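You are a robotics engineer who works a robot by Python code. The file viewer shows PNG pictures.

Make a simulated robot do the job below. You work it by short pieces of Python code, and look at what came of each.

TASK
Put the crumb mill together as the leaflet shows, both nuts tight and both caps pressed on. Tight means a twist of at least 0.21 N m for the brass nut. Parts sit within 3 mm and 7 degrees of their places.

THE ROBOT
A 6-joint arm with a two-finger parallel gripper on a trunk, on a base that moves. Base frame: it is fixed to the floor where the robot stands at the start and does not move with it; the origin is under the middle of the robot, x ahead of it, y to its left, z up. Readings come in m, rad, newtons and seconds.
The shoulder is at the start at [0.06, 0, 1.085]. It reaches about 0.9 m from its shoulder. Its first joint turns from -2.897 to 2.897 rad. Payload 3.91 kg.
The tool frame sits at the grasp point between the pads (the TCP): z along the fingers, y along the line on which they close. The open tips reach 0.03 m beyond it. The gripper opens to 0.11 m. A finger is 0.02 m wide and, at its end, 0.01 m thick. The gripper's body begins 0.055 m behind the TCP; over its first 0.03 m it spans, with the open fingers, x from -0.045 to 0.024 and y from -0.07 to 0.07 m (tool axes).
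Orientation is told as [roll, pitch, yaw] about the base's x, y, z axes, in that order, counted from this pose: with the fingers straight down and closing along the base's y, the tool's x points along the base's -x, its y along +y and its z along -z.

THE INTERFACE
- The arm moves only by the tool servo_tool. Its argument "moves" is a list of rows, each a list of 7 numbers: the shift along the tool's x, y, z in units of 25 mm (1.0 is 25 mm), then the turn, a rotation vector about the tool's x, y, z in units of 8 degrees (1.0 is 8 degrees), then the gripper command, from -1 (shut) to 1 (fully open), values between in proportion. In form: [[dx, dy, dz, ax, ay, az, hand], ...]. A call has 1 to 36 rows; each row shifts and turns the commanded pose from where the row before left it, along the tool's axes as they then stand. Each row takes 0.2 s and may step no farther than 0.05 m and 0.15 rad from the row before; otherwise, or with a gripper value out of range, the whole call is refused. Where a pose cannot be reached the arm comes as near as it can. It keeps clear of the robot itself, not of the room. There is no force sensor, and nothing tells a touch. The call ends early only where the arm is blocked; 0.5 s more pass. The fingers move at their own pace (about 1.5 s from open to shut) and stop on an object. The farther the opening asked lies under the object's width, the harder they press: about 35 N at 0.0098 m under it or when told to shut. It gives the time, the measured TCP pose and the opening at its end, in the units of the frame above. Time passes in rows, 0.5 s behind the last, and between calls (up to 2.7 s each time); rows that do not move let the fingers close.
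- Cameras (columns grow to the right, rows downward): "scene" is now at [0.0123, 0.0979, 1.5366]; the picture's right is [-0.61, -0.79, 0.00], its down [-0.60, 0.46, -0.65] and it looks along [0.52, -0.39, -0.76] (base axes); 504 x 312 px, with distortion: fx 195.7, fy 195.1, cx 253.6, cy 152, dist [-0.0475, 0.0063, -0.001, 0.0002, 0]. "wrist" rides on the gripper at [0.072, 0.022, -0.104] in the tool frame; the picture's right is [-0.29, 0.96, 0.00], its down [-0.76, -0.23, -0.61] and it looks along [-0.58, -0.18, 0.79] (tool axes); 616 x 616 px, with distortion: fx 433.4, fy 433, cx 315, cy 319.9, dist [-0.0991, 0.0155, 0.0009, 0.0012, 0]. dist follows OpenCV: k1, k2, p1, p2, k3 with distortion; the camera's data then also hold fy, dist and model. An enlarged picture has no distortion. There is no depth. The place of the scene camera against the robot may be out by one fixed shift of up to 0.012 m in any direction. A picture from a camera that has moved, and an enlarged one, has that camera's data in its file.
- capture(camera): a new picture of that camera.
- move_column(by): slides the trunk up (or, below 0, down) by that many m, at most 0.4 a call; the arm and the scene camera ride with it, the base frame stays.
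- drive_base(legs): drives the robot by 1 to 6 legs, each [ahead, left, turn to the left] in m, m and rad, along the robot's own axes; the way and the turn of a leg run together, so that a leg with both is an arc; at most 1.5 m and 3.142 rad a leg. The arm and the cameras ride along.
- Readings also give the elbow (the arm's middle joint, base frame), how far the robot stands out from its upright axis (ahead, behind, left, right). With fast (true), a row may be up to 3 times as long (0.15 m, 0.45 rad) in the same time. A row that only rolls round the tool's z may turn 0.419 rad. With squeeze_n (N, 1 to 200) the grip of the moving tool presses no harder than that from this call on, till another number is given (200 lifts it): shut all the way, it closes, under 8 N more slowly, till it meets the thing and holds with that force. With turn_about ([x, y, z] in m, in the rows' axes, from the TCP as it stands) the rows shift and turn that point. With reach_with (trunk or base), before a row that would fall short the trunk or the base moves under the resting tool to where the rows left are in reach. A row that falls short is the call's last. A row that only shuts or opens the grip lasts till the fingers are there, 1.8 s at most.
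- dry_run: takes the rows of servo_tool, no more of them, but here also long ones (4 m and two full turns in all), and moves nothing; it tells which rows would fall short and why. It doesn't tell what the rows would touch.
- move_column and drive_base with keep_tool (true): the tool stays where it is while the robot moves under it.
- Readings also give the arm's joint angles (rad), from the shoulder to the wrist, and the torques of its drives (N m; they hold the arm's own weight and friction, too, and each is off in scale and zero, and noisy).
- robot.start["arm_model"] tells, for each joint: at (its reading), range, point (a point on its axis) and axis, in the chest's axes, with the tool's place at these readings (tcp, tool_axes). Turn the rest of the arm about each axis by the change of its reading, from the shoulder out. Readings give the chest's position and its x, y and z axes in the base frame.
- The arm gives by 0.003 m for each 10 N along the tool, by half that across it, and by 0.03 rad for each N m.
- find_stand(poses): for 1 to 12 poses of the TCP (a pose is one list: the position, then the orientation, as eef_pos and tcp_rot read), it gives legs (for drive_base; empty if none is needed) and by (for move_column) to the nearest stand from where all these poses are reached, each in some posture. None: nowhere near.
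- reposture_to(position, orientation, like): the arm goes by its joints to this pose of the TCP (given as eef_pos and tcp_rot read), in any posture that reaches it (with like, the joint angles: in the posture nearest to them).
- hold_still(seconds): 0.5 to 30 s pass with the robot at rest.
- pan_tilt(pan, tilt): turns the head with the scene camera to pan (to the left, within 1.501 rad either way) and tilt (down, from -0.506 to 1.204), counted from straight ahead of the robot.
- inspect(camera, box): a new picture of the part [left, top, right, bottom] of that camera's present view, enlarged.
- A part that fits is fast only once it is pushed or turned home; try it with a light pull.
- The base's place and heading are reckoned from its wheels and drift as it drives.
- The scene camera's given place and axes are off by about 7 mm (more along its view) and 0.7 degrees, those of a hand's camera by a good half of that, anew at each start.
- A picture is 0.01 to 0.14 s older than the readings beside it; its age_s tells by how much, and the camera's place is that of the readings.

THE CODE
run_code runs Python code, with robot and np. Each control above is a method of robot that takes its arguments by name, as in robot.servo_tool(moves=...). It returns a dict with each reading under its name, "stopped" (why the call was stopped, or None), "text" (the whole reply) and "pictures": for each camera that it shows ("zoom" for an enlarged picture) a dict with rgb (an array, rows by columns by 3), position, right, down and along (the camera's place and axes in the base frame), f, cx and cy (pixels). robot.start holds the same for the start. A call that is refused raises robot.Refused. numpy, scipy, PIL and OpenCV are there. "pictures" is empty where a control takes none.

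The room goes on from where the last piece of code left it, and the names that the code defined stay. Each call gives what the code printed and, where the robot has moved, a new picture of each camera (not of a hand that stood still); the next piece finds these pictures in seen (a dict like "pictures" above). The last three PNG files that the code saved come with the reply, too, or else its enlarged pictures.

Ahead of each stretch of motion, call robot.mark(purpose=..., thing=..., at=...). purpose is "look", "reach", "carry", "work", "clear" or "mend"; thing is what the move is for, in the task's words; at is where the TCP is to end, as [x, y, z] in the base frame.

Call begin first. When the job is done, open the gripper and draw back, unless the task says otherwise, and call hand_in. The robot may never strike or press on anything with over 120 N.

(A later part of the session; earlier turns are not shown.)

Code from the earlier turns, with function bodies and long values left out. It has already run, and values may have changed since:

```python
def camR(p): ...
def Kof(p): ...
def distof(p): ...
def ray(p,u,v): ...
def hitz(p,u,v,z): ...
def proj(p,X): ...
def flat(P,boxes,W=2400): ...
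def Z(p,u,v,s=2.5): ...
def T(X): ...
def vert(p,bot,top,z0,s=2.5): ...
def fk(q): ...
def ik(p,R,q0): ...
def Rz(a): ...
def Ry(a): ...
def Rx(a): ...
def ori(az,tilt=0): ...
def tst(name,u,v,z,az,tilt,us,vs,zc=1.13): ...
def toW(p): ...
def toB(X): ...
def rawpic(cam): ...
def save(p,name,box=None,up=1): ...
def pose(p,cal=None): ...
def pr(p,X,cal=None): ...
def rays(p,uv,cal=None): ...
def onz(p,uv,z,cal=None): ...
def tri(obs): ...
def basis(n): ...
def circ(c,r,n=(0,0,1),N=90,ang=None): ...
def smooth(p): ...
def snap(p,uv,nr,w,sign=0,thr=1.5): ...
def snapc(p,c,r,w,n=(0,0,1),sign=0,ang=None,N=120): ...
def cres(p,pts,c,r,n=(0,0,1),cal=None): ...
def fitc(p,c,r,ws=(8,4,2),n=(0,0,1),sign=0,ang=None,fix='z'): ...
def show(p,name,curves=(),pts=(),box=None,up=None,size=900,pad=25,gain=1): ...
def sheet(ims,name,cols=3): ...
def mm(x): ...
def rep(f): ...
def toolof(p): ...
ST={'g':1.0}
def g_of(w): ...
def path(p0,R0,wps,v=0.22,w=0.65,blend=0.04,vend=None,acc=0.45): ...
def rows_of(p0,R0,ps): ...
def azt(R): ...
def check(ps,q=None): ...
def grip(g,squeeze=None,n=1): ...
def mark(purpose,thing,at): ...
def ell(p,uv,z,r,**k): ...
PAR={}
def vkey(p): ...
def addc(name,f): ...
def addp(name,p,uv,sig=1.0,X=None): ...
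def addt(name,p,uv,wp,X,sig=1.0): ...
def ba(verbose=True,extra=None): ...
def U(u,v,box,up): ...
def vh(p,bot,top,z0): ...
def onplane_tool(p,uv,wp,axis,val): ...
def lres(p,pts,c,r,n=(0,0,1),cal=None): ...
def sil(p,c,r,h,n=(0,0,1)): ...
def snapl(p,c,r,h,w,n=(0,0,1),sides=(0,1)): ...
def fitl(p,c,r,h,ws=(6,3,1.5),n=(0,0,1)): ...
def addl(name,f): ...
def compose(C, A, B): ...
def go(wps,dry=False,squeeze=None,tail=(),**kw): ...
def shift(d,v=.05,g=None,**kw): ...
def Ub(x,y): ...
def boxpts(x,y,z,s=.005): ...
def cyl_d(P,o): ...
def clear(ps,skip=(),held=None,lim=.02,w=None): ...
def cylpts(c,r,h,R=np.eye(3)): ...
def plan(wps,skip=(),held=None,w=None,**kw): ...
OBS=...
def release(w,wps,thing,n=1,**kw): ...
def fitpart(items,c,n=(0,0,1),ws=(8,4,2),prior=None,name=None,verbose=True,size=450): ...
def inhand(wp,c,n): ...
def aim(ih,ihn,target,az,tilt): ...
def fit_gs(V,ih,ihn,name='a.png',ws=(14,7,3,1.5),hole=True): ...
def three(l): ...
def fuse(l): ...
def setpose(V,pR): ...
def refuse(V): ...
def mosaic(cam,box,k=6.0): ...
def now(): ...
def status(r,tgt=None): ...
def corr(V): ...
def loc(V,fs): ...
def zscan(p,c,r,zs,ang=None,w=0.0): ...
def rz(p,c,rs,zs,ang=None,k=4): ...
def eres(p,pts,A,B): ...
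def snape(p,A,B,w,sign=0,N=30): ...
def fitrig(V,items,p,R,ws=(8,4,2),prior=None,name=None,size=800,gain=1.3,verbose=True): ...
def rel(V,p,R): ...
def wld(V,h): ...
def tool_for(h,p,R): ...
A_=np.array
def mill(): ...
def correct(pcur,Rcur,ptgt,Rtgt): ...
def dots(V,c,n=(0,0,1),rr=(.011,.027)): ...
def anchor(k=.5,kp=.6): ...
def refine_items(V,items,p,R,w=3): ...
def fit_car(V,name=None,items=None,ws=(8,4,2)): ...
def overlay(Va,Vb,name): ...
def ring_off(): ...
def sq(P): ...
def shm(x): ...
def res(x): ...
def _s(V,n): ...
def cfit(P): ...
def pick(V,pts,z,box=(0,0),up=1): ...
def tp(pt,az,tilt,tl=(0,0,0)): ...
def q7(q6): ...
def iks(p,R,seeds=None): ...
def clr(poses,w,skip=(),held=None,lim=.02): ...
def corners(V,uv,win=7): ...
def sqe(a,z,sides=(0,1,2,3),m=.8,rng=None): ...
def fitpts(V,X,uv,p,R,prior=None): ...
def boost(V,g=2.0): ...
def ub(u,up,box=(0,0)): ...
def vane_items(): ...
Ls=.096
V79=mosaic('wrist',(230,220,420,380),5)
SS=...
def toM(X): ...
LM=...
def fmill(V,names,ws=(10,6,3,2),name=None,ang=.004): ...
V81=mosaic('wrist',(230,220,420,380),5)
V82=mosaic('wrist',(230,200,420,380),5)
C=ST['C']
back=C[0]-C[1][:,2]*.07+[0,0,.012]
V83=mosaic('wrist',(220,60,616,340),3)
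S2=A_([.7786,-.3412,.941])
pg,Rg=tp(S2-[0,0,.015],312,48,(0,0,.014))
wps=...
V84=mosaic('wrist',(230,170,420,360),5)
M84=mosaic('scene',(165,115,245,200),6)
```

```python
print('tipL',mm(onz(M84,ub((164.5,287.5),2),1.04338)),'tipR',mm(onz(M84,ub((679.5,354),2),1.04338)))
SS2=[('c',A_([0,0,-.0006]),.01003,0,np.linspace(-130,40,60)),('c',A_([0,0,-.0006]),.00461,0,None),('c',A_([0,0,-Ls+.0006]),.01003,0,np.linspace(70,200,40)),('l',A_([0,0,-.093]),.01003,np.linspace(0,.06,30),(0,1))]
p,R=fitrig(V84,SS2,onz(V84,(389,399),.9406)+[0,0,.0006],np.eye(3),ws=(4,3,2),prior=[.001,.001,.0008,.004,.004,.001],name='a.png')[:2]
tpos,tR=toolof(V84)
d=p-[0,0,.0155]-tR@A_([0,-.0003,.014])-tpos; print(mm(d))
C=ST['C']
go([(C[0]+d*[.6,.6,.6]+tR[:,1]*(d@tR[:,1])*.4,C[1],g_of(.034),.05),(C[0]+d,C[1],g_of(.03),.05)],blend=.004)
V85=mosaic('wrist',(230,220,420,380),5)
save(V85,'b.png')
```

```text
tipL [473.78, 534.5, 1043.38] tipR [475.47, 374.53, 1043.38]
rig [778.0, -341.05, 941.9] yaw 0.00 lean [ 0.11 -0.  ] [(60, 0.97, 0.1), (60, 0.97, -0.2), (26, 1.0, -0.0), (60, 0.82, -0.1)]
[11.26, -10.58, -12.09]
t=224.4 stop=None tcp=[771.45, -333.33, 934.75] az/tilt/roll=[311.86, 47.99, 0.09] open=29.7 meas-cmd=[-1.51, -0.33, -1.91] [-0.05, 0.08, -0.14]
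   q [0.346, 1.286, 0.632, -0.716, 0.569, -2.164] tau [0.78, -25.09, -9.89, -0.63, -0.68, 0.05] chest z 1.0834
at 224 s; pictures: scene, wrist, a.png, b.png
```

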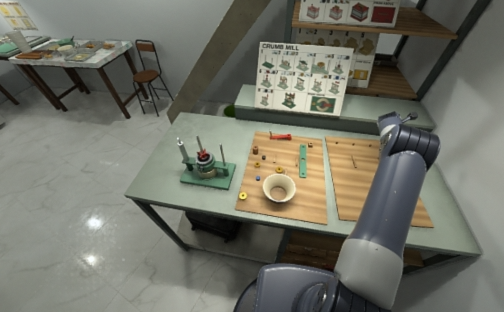

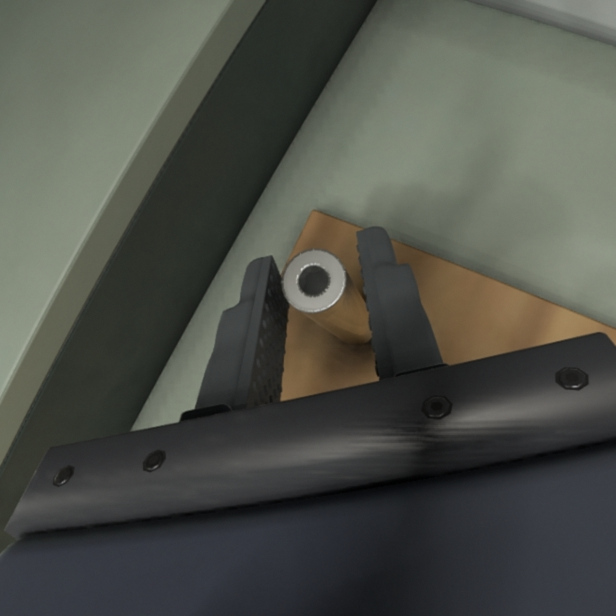

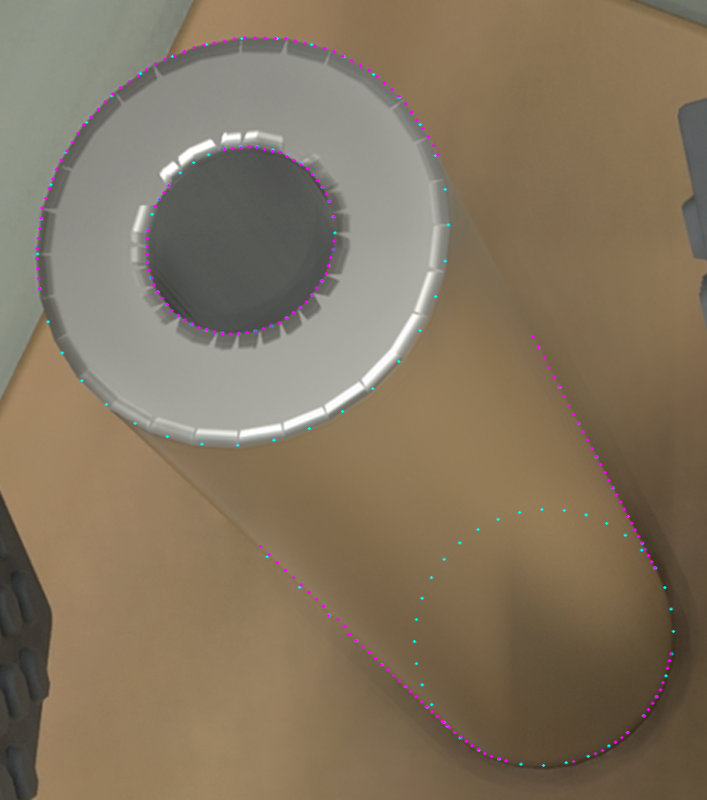

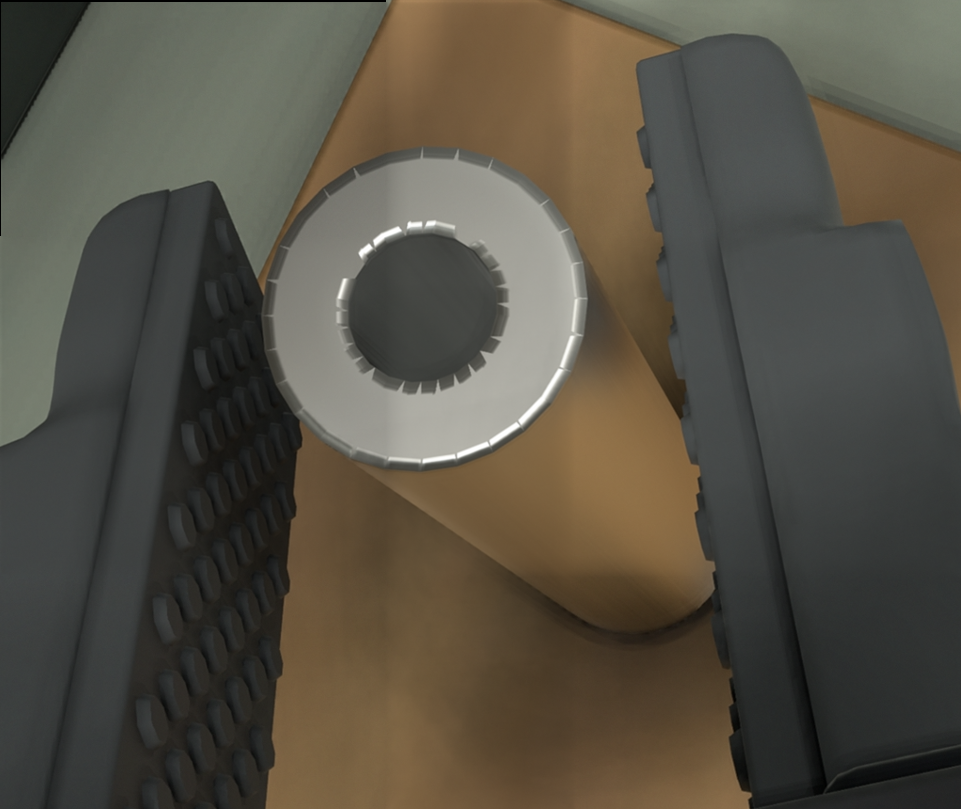

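```python
p,R=fitrig(V85,SS,onz(V85,(422,309),.941)+[0,0,.0006],np.eye(3),ws=(4,3,2),prior=[.001,.001,.0008,.004,.004,.001])[:2]
h_=rel(V85,p,R)[0]; print(mm(h_))
C=ST['C']; d=C[1]@A_([0,h_[1]+.00035,0])
go([(C[0]+d,C[1],g_of(.026),.02)],tail=[g_of(.0145)])
V86=mosaic('wrist',(230,220,420,380),5)
save(V86,'b.png'); overlay(V79,V86,'a.png')
```

```text
rig [777.52, -341.17, 941.36] yaw 0.00 lean [-0.01  0.01] [(60, 0.98, 0.0), (62, 0.98, -0.3), (18, 0.89, -0.0), (30, 1.0, 0.1)]
[11.53, 0.72, 2.93]
t=225.1 stop=None tcp=[771.94, -334.25, 933.73] az/tilt/roll=[311.89, 47.93, 0.06] open=19.3 meas-cmd=[-0.22, -0.53, -2.93] [0.01, 0.1, -0.11]
   q [0.347, 1.29, 0.627, -0.71, 0.569, -2.169] tau [0.82, -25.11, -9.89, -0.56, -0.59, 0.04] chest z 1.0834
at 225 s; pictures: scene, wrist, b.png, a.png
```

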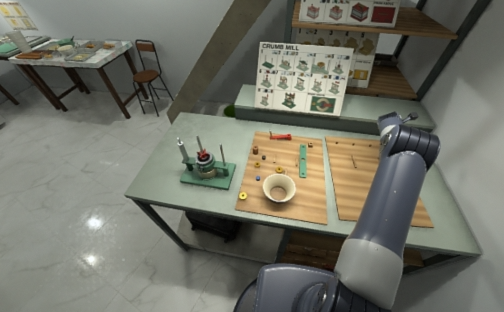

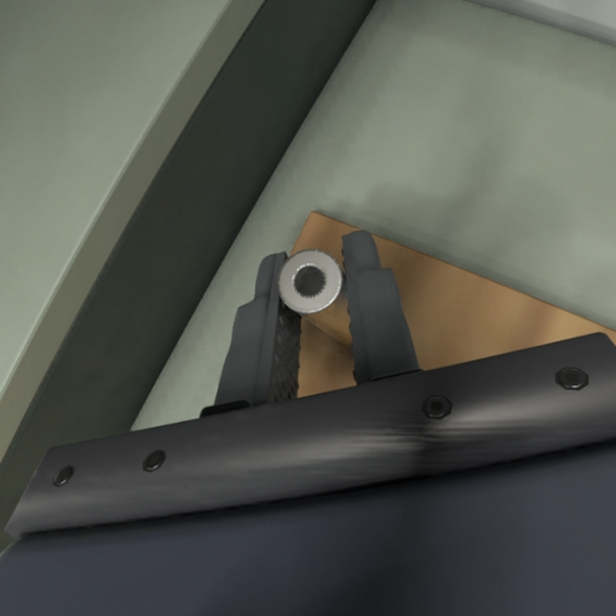

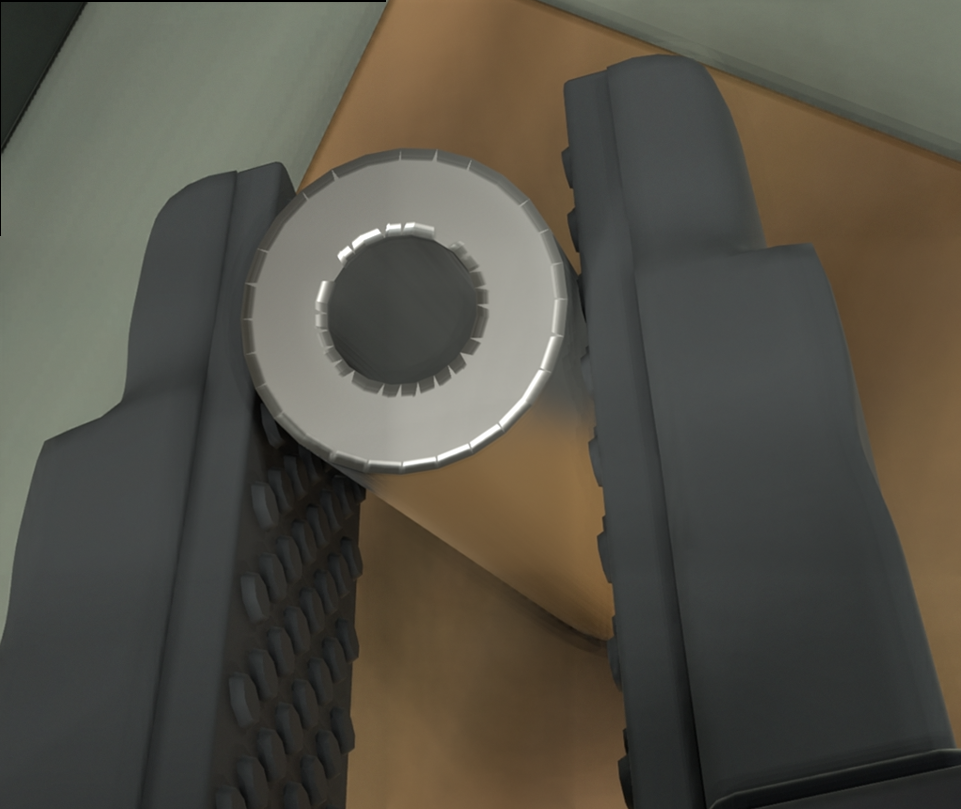

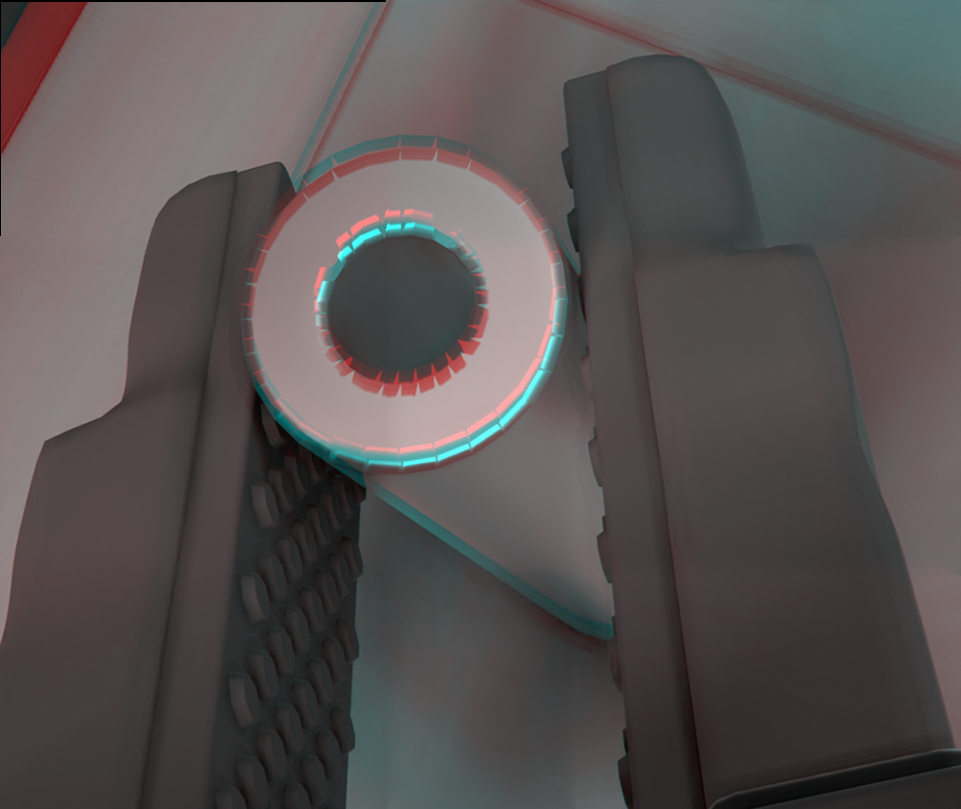

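```python
p,R=fitrig(V86,SS,onz(V86,(403,310),.9407)+[0,0,.0006],np.eye(3),ws=(4,3,2),prior=[.001,.001,.0008,.02,.02,.001])[:2]
H=rel(V86,p,R); print(mm(H[0]))
tgt=tool_for(H,np.r_[PAR['rodR'][:2],1.0434+Ls+.008],Rz(365-312)); print(mm(tgt[0]),azt(tgt[1]))
OBS.pop('ss2',None)
anchor(kp=.5); C=ST['C']
held=cylpts(H[0],.01,-Ls,H[1])
wps=[(C[0]+[0,0,.062],C[1],None,.1),(A_([.64,-.02,1.10]),ori(332,48),None),(tgt[0]+[.012,-.03,.008],tgt[1],None),(tgt[0],tgt[1],None,.08)]
ps=plan(wps,held=held,w=.02,blend=.025)
```

```text
rig [778.76, -341.3, 941.31] yaw 0.00 lean [ 0.29 -0.3 ] [(58, 0.98, 0.0), (62, 0.95, -0.2), (14, 0.86, -0.0), (30, 1.0, 0.0)]
[12.19, -0.36, 2.19]
[465.88, 373.66, 1139.75] (np.float64(4.89), np.float64(48.34), np.float64(0.04))
24 rows
[[ 0.35  1.27  0.63 -0.69  0.58 -2.19  0.    0.02]
 [ 0.35  1.21  0.63 -0.64  0.63 -2.26  0.    0.03]
 [ 0.3   1.07  0.83 -0.69  0.58 -2.2   0.    0.15]
 [ 0.21  0.88  1.11 -0.8   0.52 -2.06  0.    0.13]
 [ 0.09  0.72  1.31 -0.87  0.51 -1.96  0.    0.09]
 [-0.04  0.59  1.45 -0.91  0.54 -1.9   0.    0.07]
 [-0.2   0.48  1.55 -0.92  0.57 -1.86  0.    0.08]
 [-0.37  0.41  1.62 -0.94  0.61 -1.82  0.    0.09]
 [-0.55  0.37  1.64 -0.93  0.66 -1.79  0.    0.09]
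 [-0.73  0.37  1.6  -0.92  0.72 -1.79  0.    0.09]
 [-0.88  0.41  1.53 -0.89  0.77 -1.81  0.    0.07]
 [-0.94  0.45  1.48 -0.9   0.81 -1.77  0.    0.03]
 [-0.96  0.46  1.47 -0.9   0.82 -1.76  0.    0.02]] max err/step 0.0 0.15
every row is in reach
clearance mm: {'rodR/held': (8.4, 0.98), 'table/held': (13.7, 0.0)}
at 225 s; pictures: scene, wrist
```

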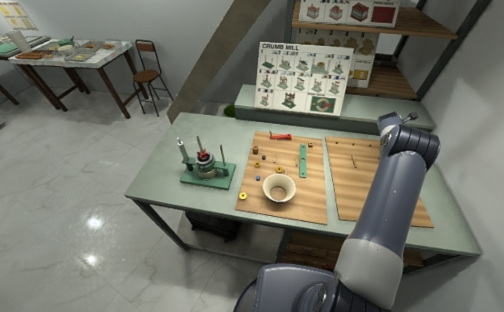

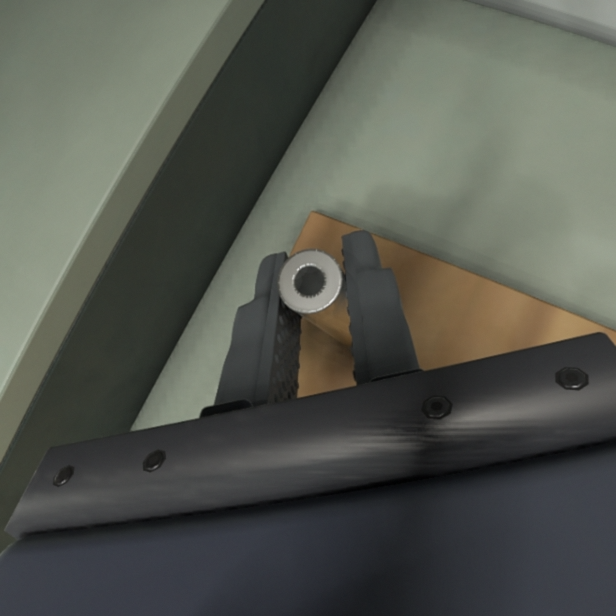

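```python
mark('carry','steel spacer',tgt[0]-[0,0,.129])
go(wps,blend=.025)
V87=mosaic('wrist',(230,220,420,380),5); V87b=mosaic('wrist',(20,200,520,470),3)
overlay(V86,V87,'a.png'); save(V87b,'b.png',up=1.1)
```

```text
t=230.9 stop=None tcp=[464.76, 373.51, 1140.89] az/tilt/roll=[4.65, 48.29, -0.06] open=19.3 meas-cmd=[-1.12, -0.16, 1.15] [0.1, 0.06, -0.24]
   q [-0.96, 0.461, 1.471, -0.902, 0.82, -1.752] tau [1.12, -15.05, -9.37, -0.74, -0.29, -0.03] chest z 1.0854
at 231 s; pictures: scene, wrist, a.png, b.png
```

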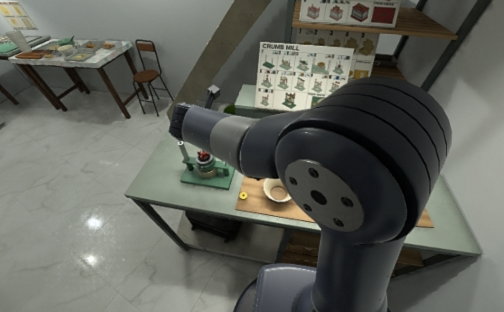

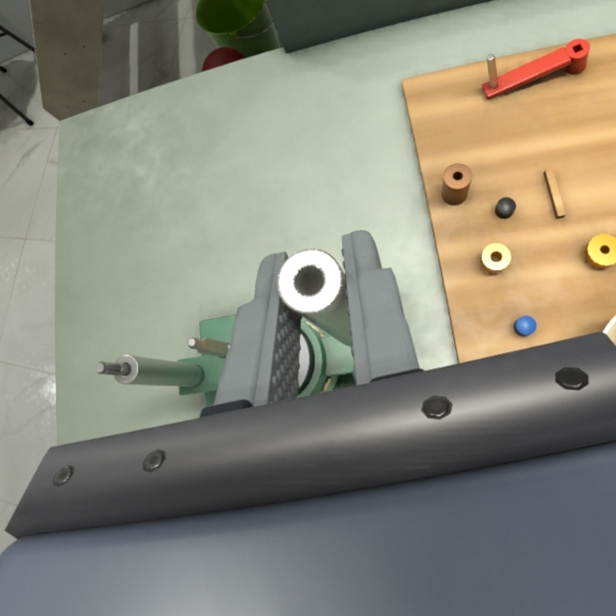

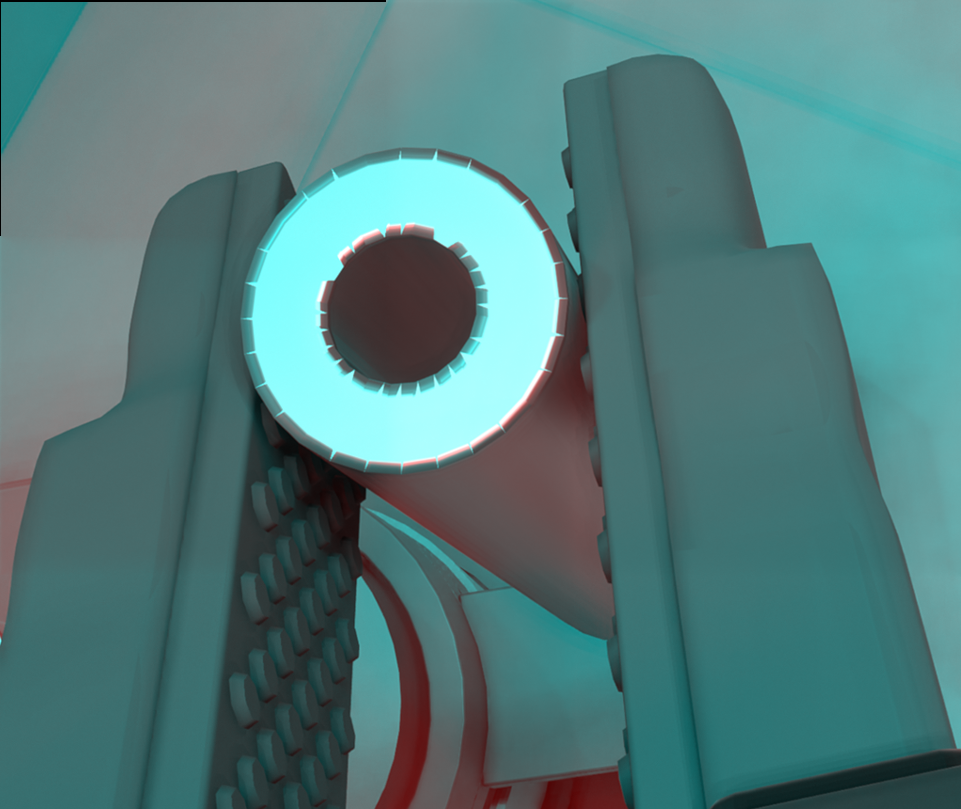

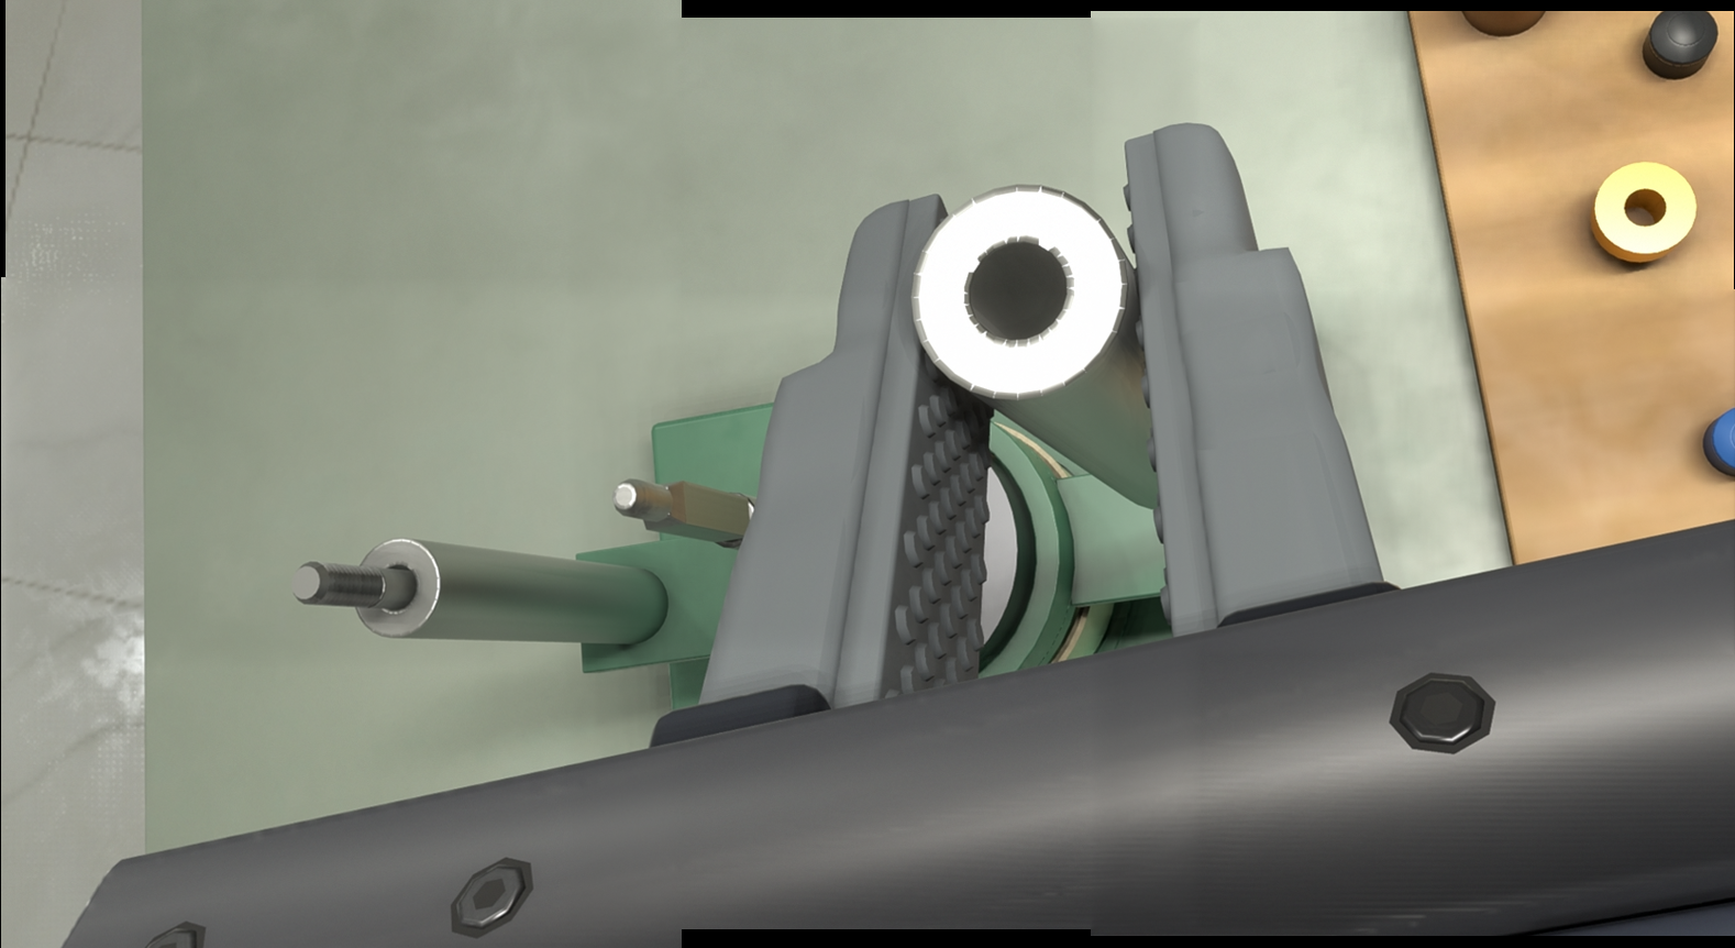

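```python
its=['tipL',('e',A_([-.01579,.094,0]),A_([-.01579,.065,0]),0),('e',A_([.01579,.094,0]),A_([.01579,.07,0]),0),('e',A_([-.015,.09586,0]),A_([-.011,.09586,0]),0),
 ('c',LM['ring'][1],.03305,0,np.linspace(225,315,40)),('c',A_([0,0,.0176]),.03985,0,np.linspace(220,320,40)),('e',A_([-.01579,-.058,0]),A_([-.01579,-.04,0]),0),('e',A_([.01579,-.044,0]),A_([.01579,-.039,0]),0)]
fm,Dm=fmill(V87b,its,name='a.png',ang=.002)
print('shaft tip',mm(onz(V87b,ub((625,495),1.1),1.0733)))
p,R=fitrig(V87,SS,*wld(V87,H),ws=(3,2),prior=[.0005,.0005,.0005,.02,.02,.001])[:2]; print('top',mm(p),'foot',mm(p-R[:,2]*Ls))
p,R=wld(V87,H); print('top',mm(p),'foot',mm(p-R[:,2]*Ls))
V87c=mosaic('wrist',(420,20,616,350),4); save(V87c,'b.png')
M87=mosaic('scene',(185,115,245,190),6); save(M87,'c.png',up=2)
```

```text
rig [475.3, 455.16, 922.89] yaw 0.19 lean [-0.18 -0.06] [(72, 1.0, -0.1), (27, 0.0, -1.4), (30, 1.0, 0.4), (30, 1.0, -0.0), (37, 0.92, 0.1), (32, 0.31, -1.1), (26, 0.0, 1.7), (30, 0.67, -0.1)]
 rodL [474.55, 535.15, 1044.15] rodR [475.52, 375.08, 1043.98]
shaft tip [475.76, 454.79, 1073.3]
rig [474.51, 374.67, 1148.48] yaw 52.76 lean [0.17 0.04] [(53, 0.96, 0.1), (69, 0.99, -0.2), (14, 0.86, 0.0), (30, 1.0, 0.0)]
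top [474.51, 374.67, 1148.48] foot [474.23, 374.6, 1052.48]
top [474.45, 374.65, 1148.54] foot [474.36, 374.81, 1052.54]
at 231 s; pictures: a.png, b.png, c.png
```

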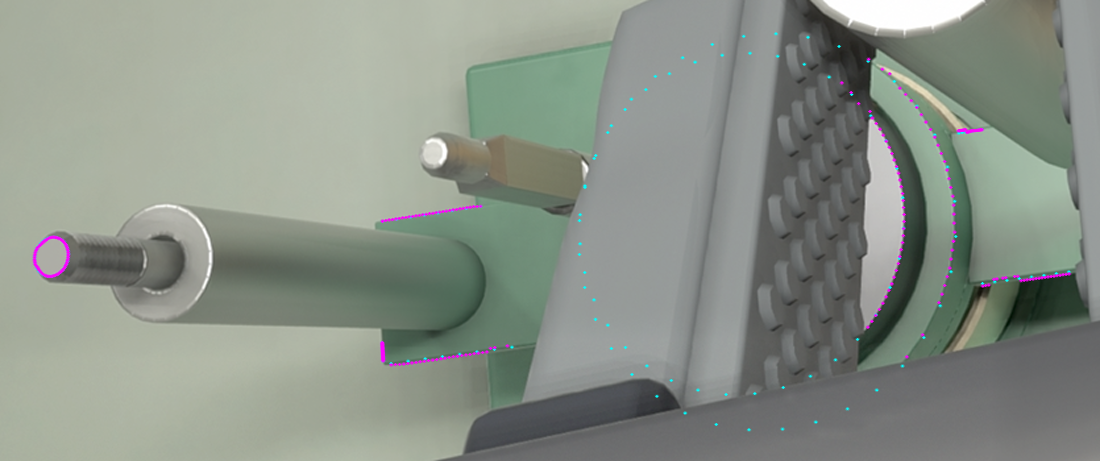

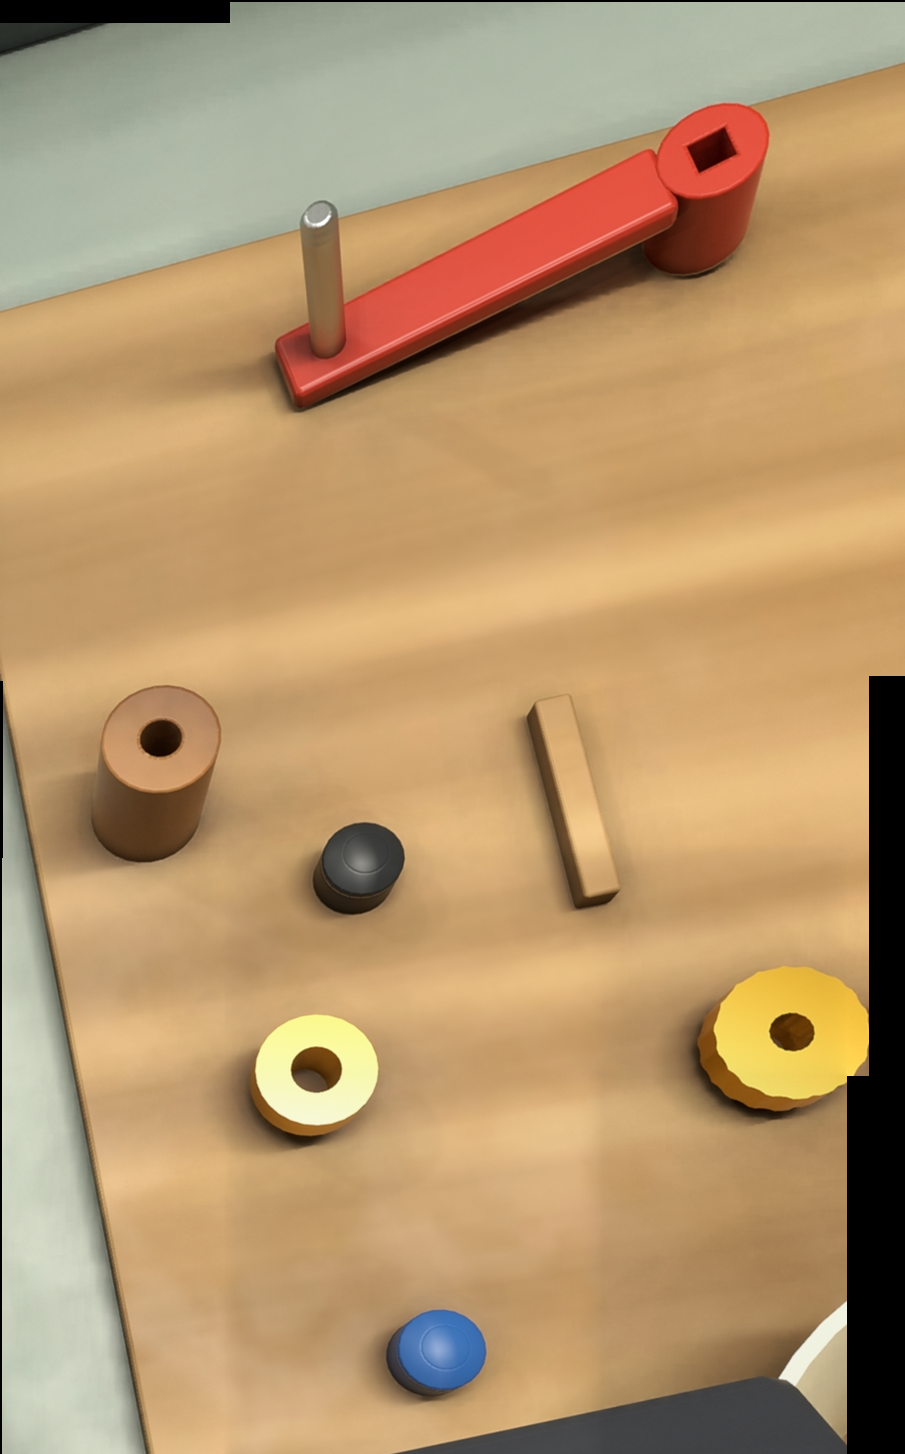

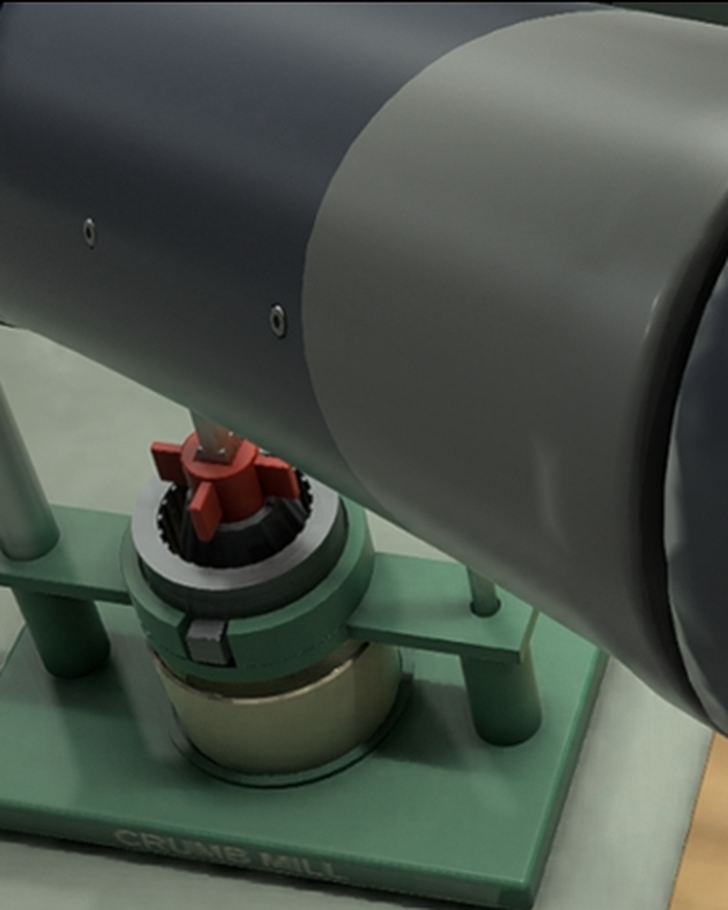

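```python
C=ST['C']; d=A_([.0016,.00035,0])
go([(C[0]+d+[0,0,-.004],C[1],None,.02),(C[0]+d+[0,0,-.019],C[1],None,.02)],blend=.002)
V88=mosaic('wrist',(230,220,420,380),5); overlay(V87,V88,'a.png')
```

```text
t=232.2 stop=None tcp=[467.36, 373.02, 1119.39] az/tilt/roll=[4.71, 48.34, 0.01] open=19.3 meas-cmd=[-0.13, -0.99, -1.36] [0.04, 0.01, -0.19]
   q [-0.956, 0.49, 1.497, -0.946, 0.785, -1.693] tau [0.58, -15.06, -9.7, -0.86, -0.08, 0.03] chest z 1.0854
at 232 s; pictures: scene, wrist, a.png
```

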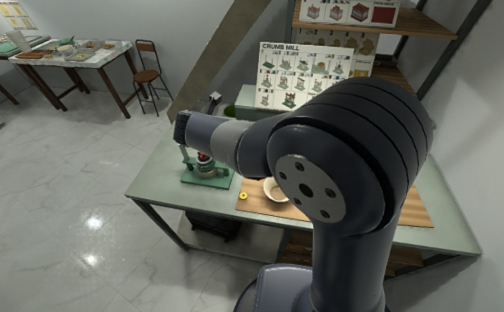

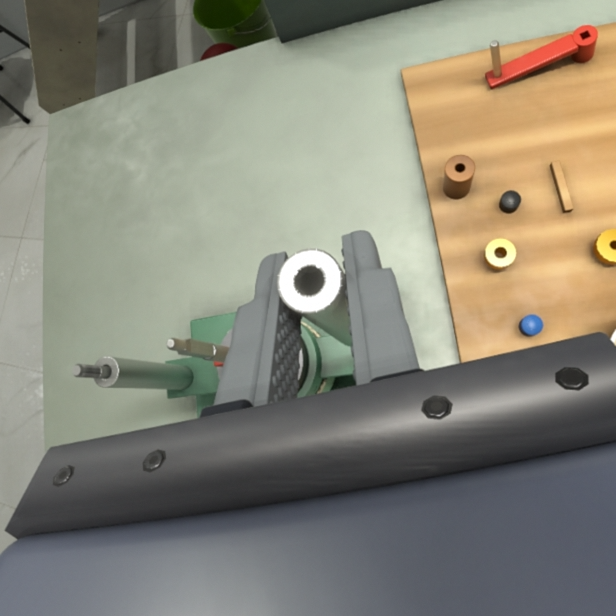

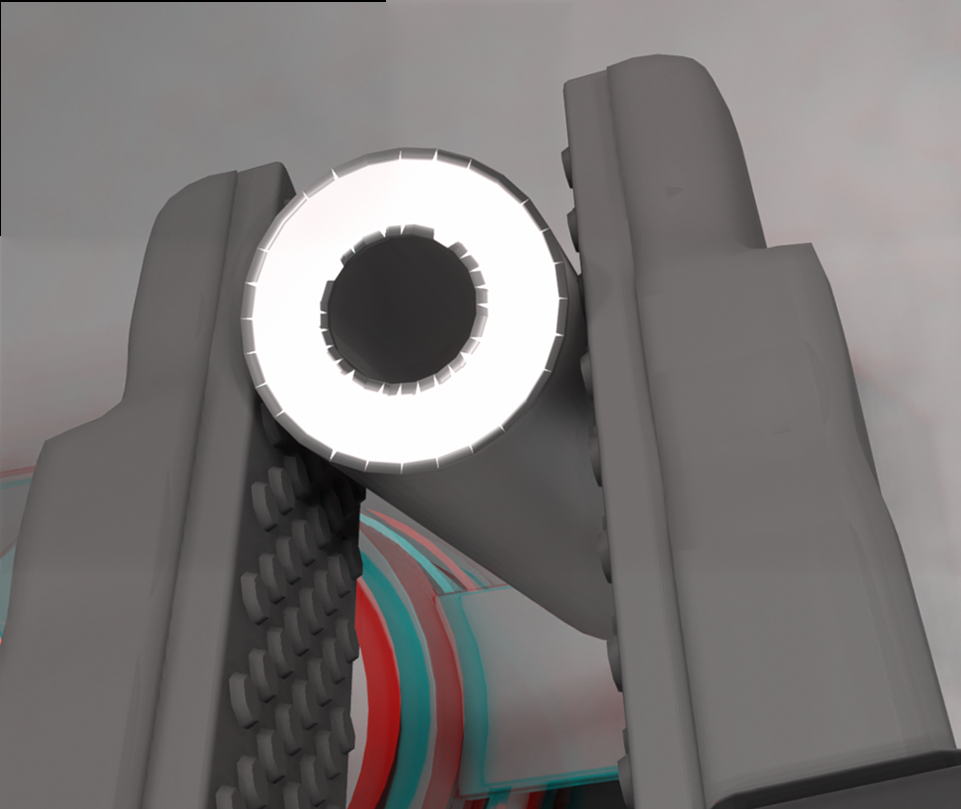

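```python
C=ST['C']
wps=[(C[0]+[0,0,-.095],C[1],None,.07),(C[0]+[0,0,-.1092],C[1],None,.03)]
clear(path(*C,wps,blend=.003),w=.02)
go(wps,blend=.003)
V89=mosaic('wrist',(230,200,420,380),5); overlay(V88,V89,'a.png')
```

```text
clearance mm: {'rodR/finger': (5.9, 0.5)}
t=234.5 stop=None tcp=[467.17, 373.76, 1011.49] az/tilt/roll=[4.69, 48.4, 0.02] open=19.2 meas-cmd=[-0.31, -0.25, -0.05] [0.03, -0.05, -0.2]
   q [-0.958, 0.674, 1.6, -1.241, 0.653, -1.304] tau [1.67, -16.88, -7.68, -0.81, 0.39, 0.01] chest z 1.0854
at 235 s; pictures: scene, wrist, a.png
```

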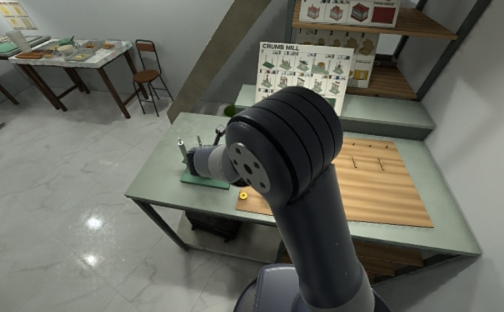

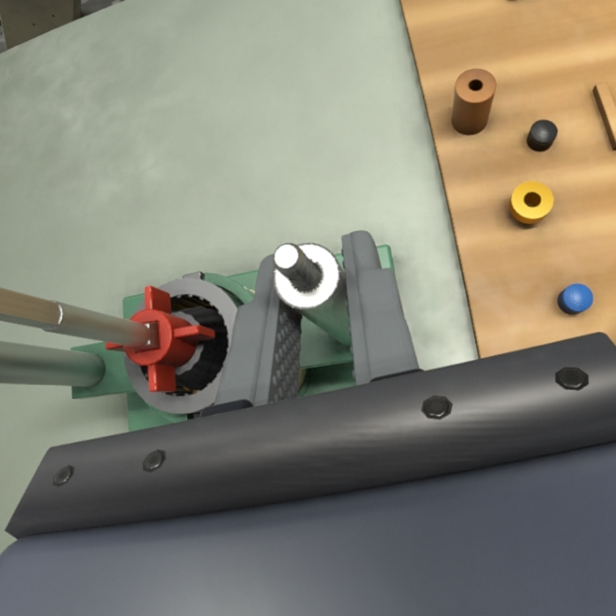

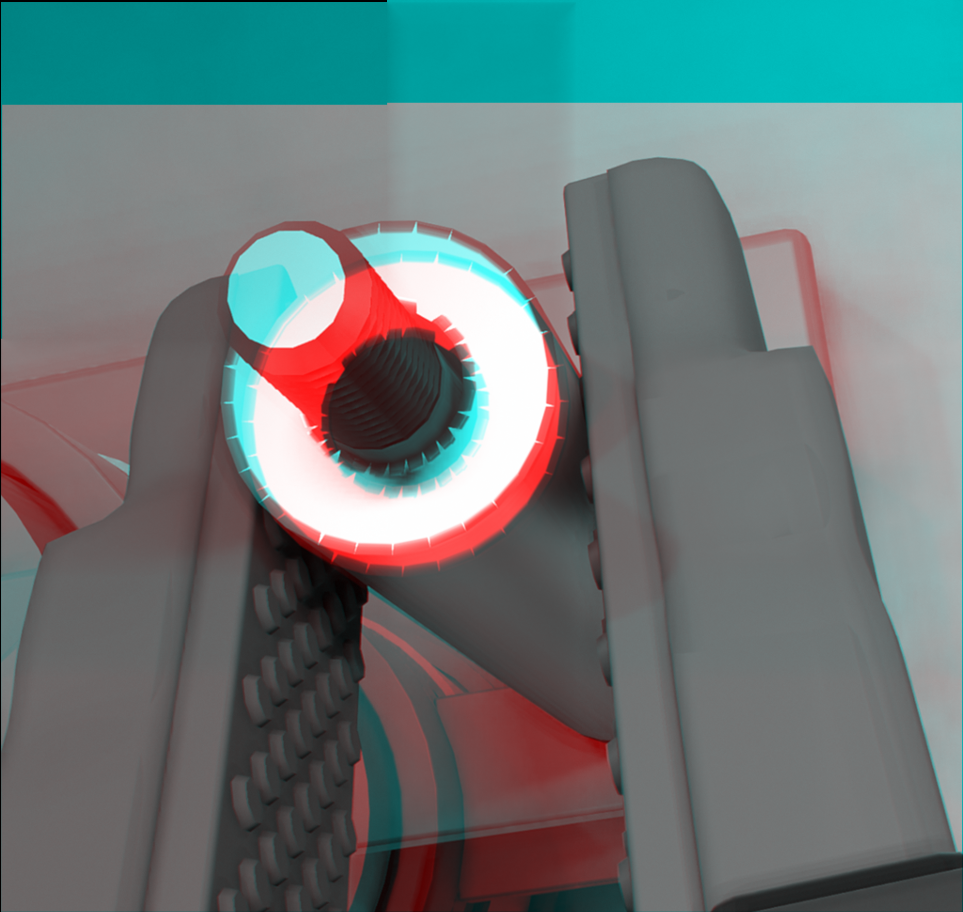

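```python
OBS['ssR']=(.4756,.3749,.01,0,1.0195)
C=ST['C']; back=C[0]-C[1][:,2]*.06+[0,0,.005]
release(.032,[(back,C[1],g_of(.034),.15)],'steel spacer')
V90=mosaic('wrist',(0,60,420,400),3); save(V90,'a.png',up=1.2)
V90b=mosaic('wrist',(420,0,616,360),4); save(V90b,'b.png')
```

```text
t=236.3 stop=None tcp=[422.51, 369.67, 1056.02] az/tilt/roll=[4.77, 48.43, 0.09] open=33.5 meas-cmd=[-0.31, -0.55, -0.41] [-0.04, -0.09, -0.12]
   q [-1.04, 0.532, 1.667, -1.136, 0.74, -1.377] tau [1.41, -14.11, -8.39, -0.65, 0.17, 0.0] chest z 1.0854
at 236 s; pictures: scene, wrist, a.png, b.png
```

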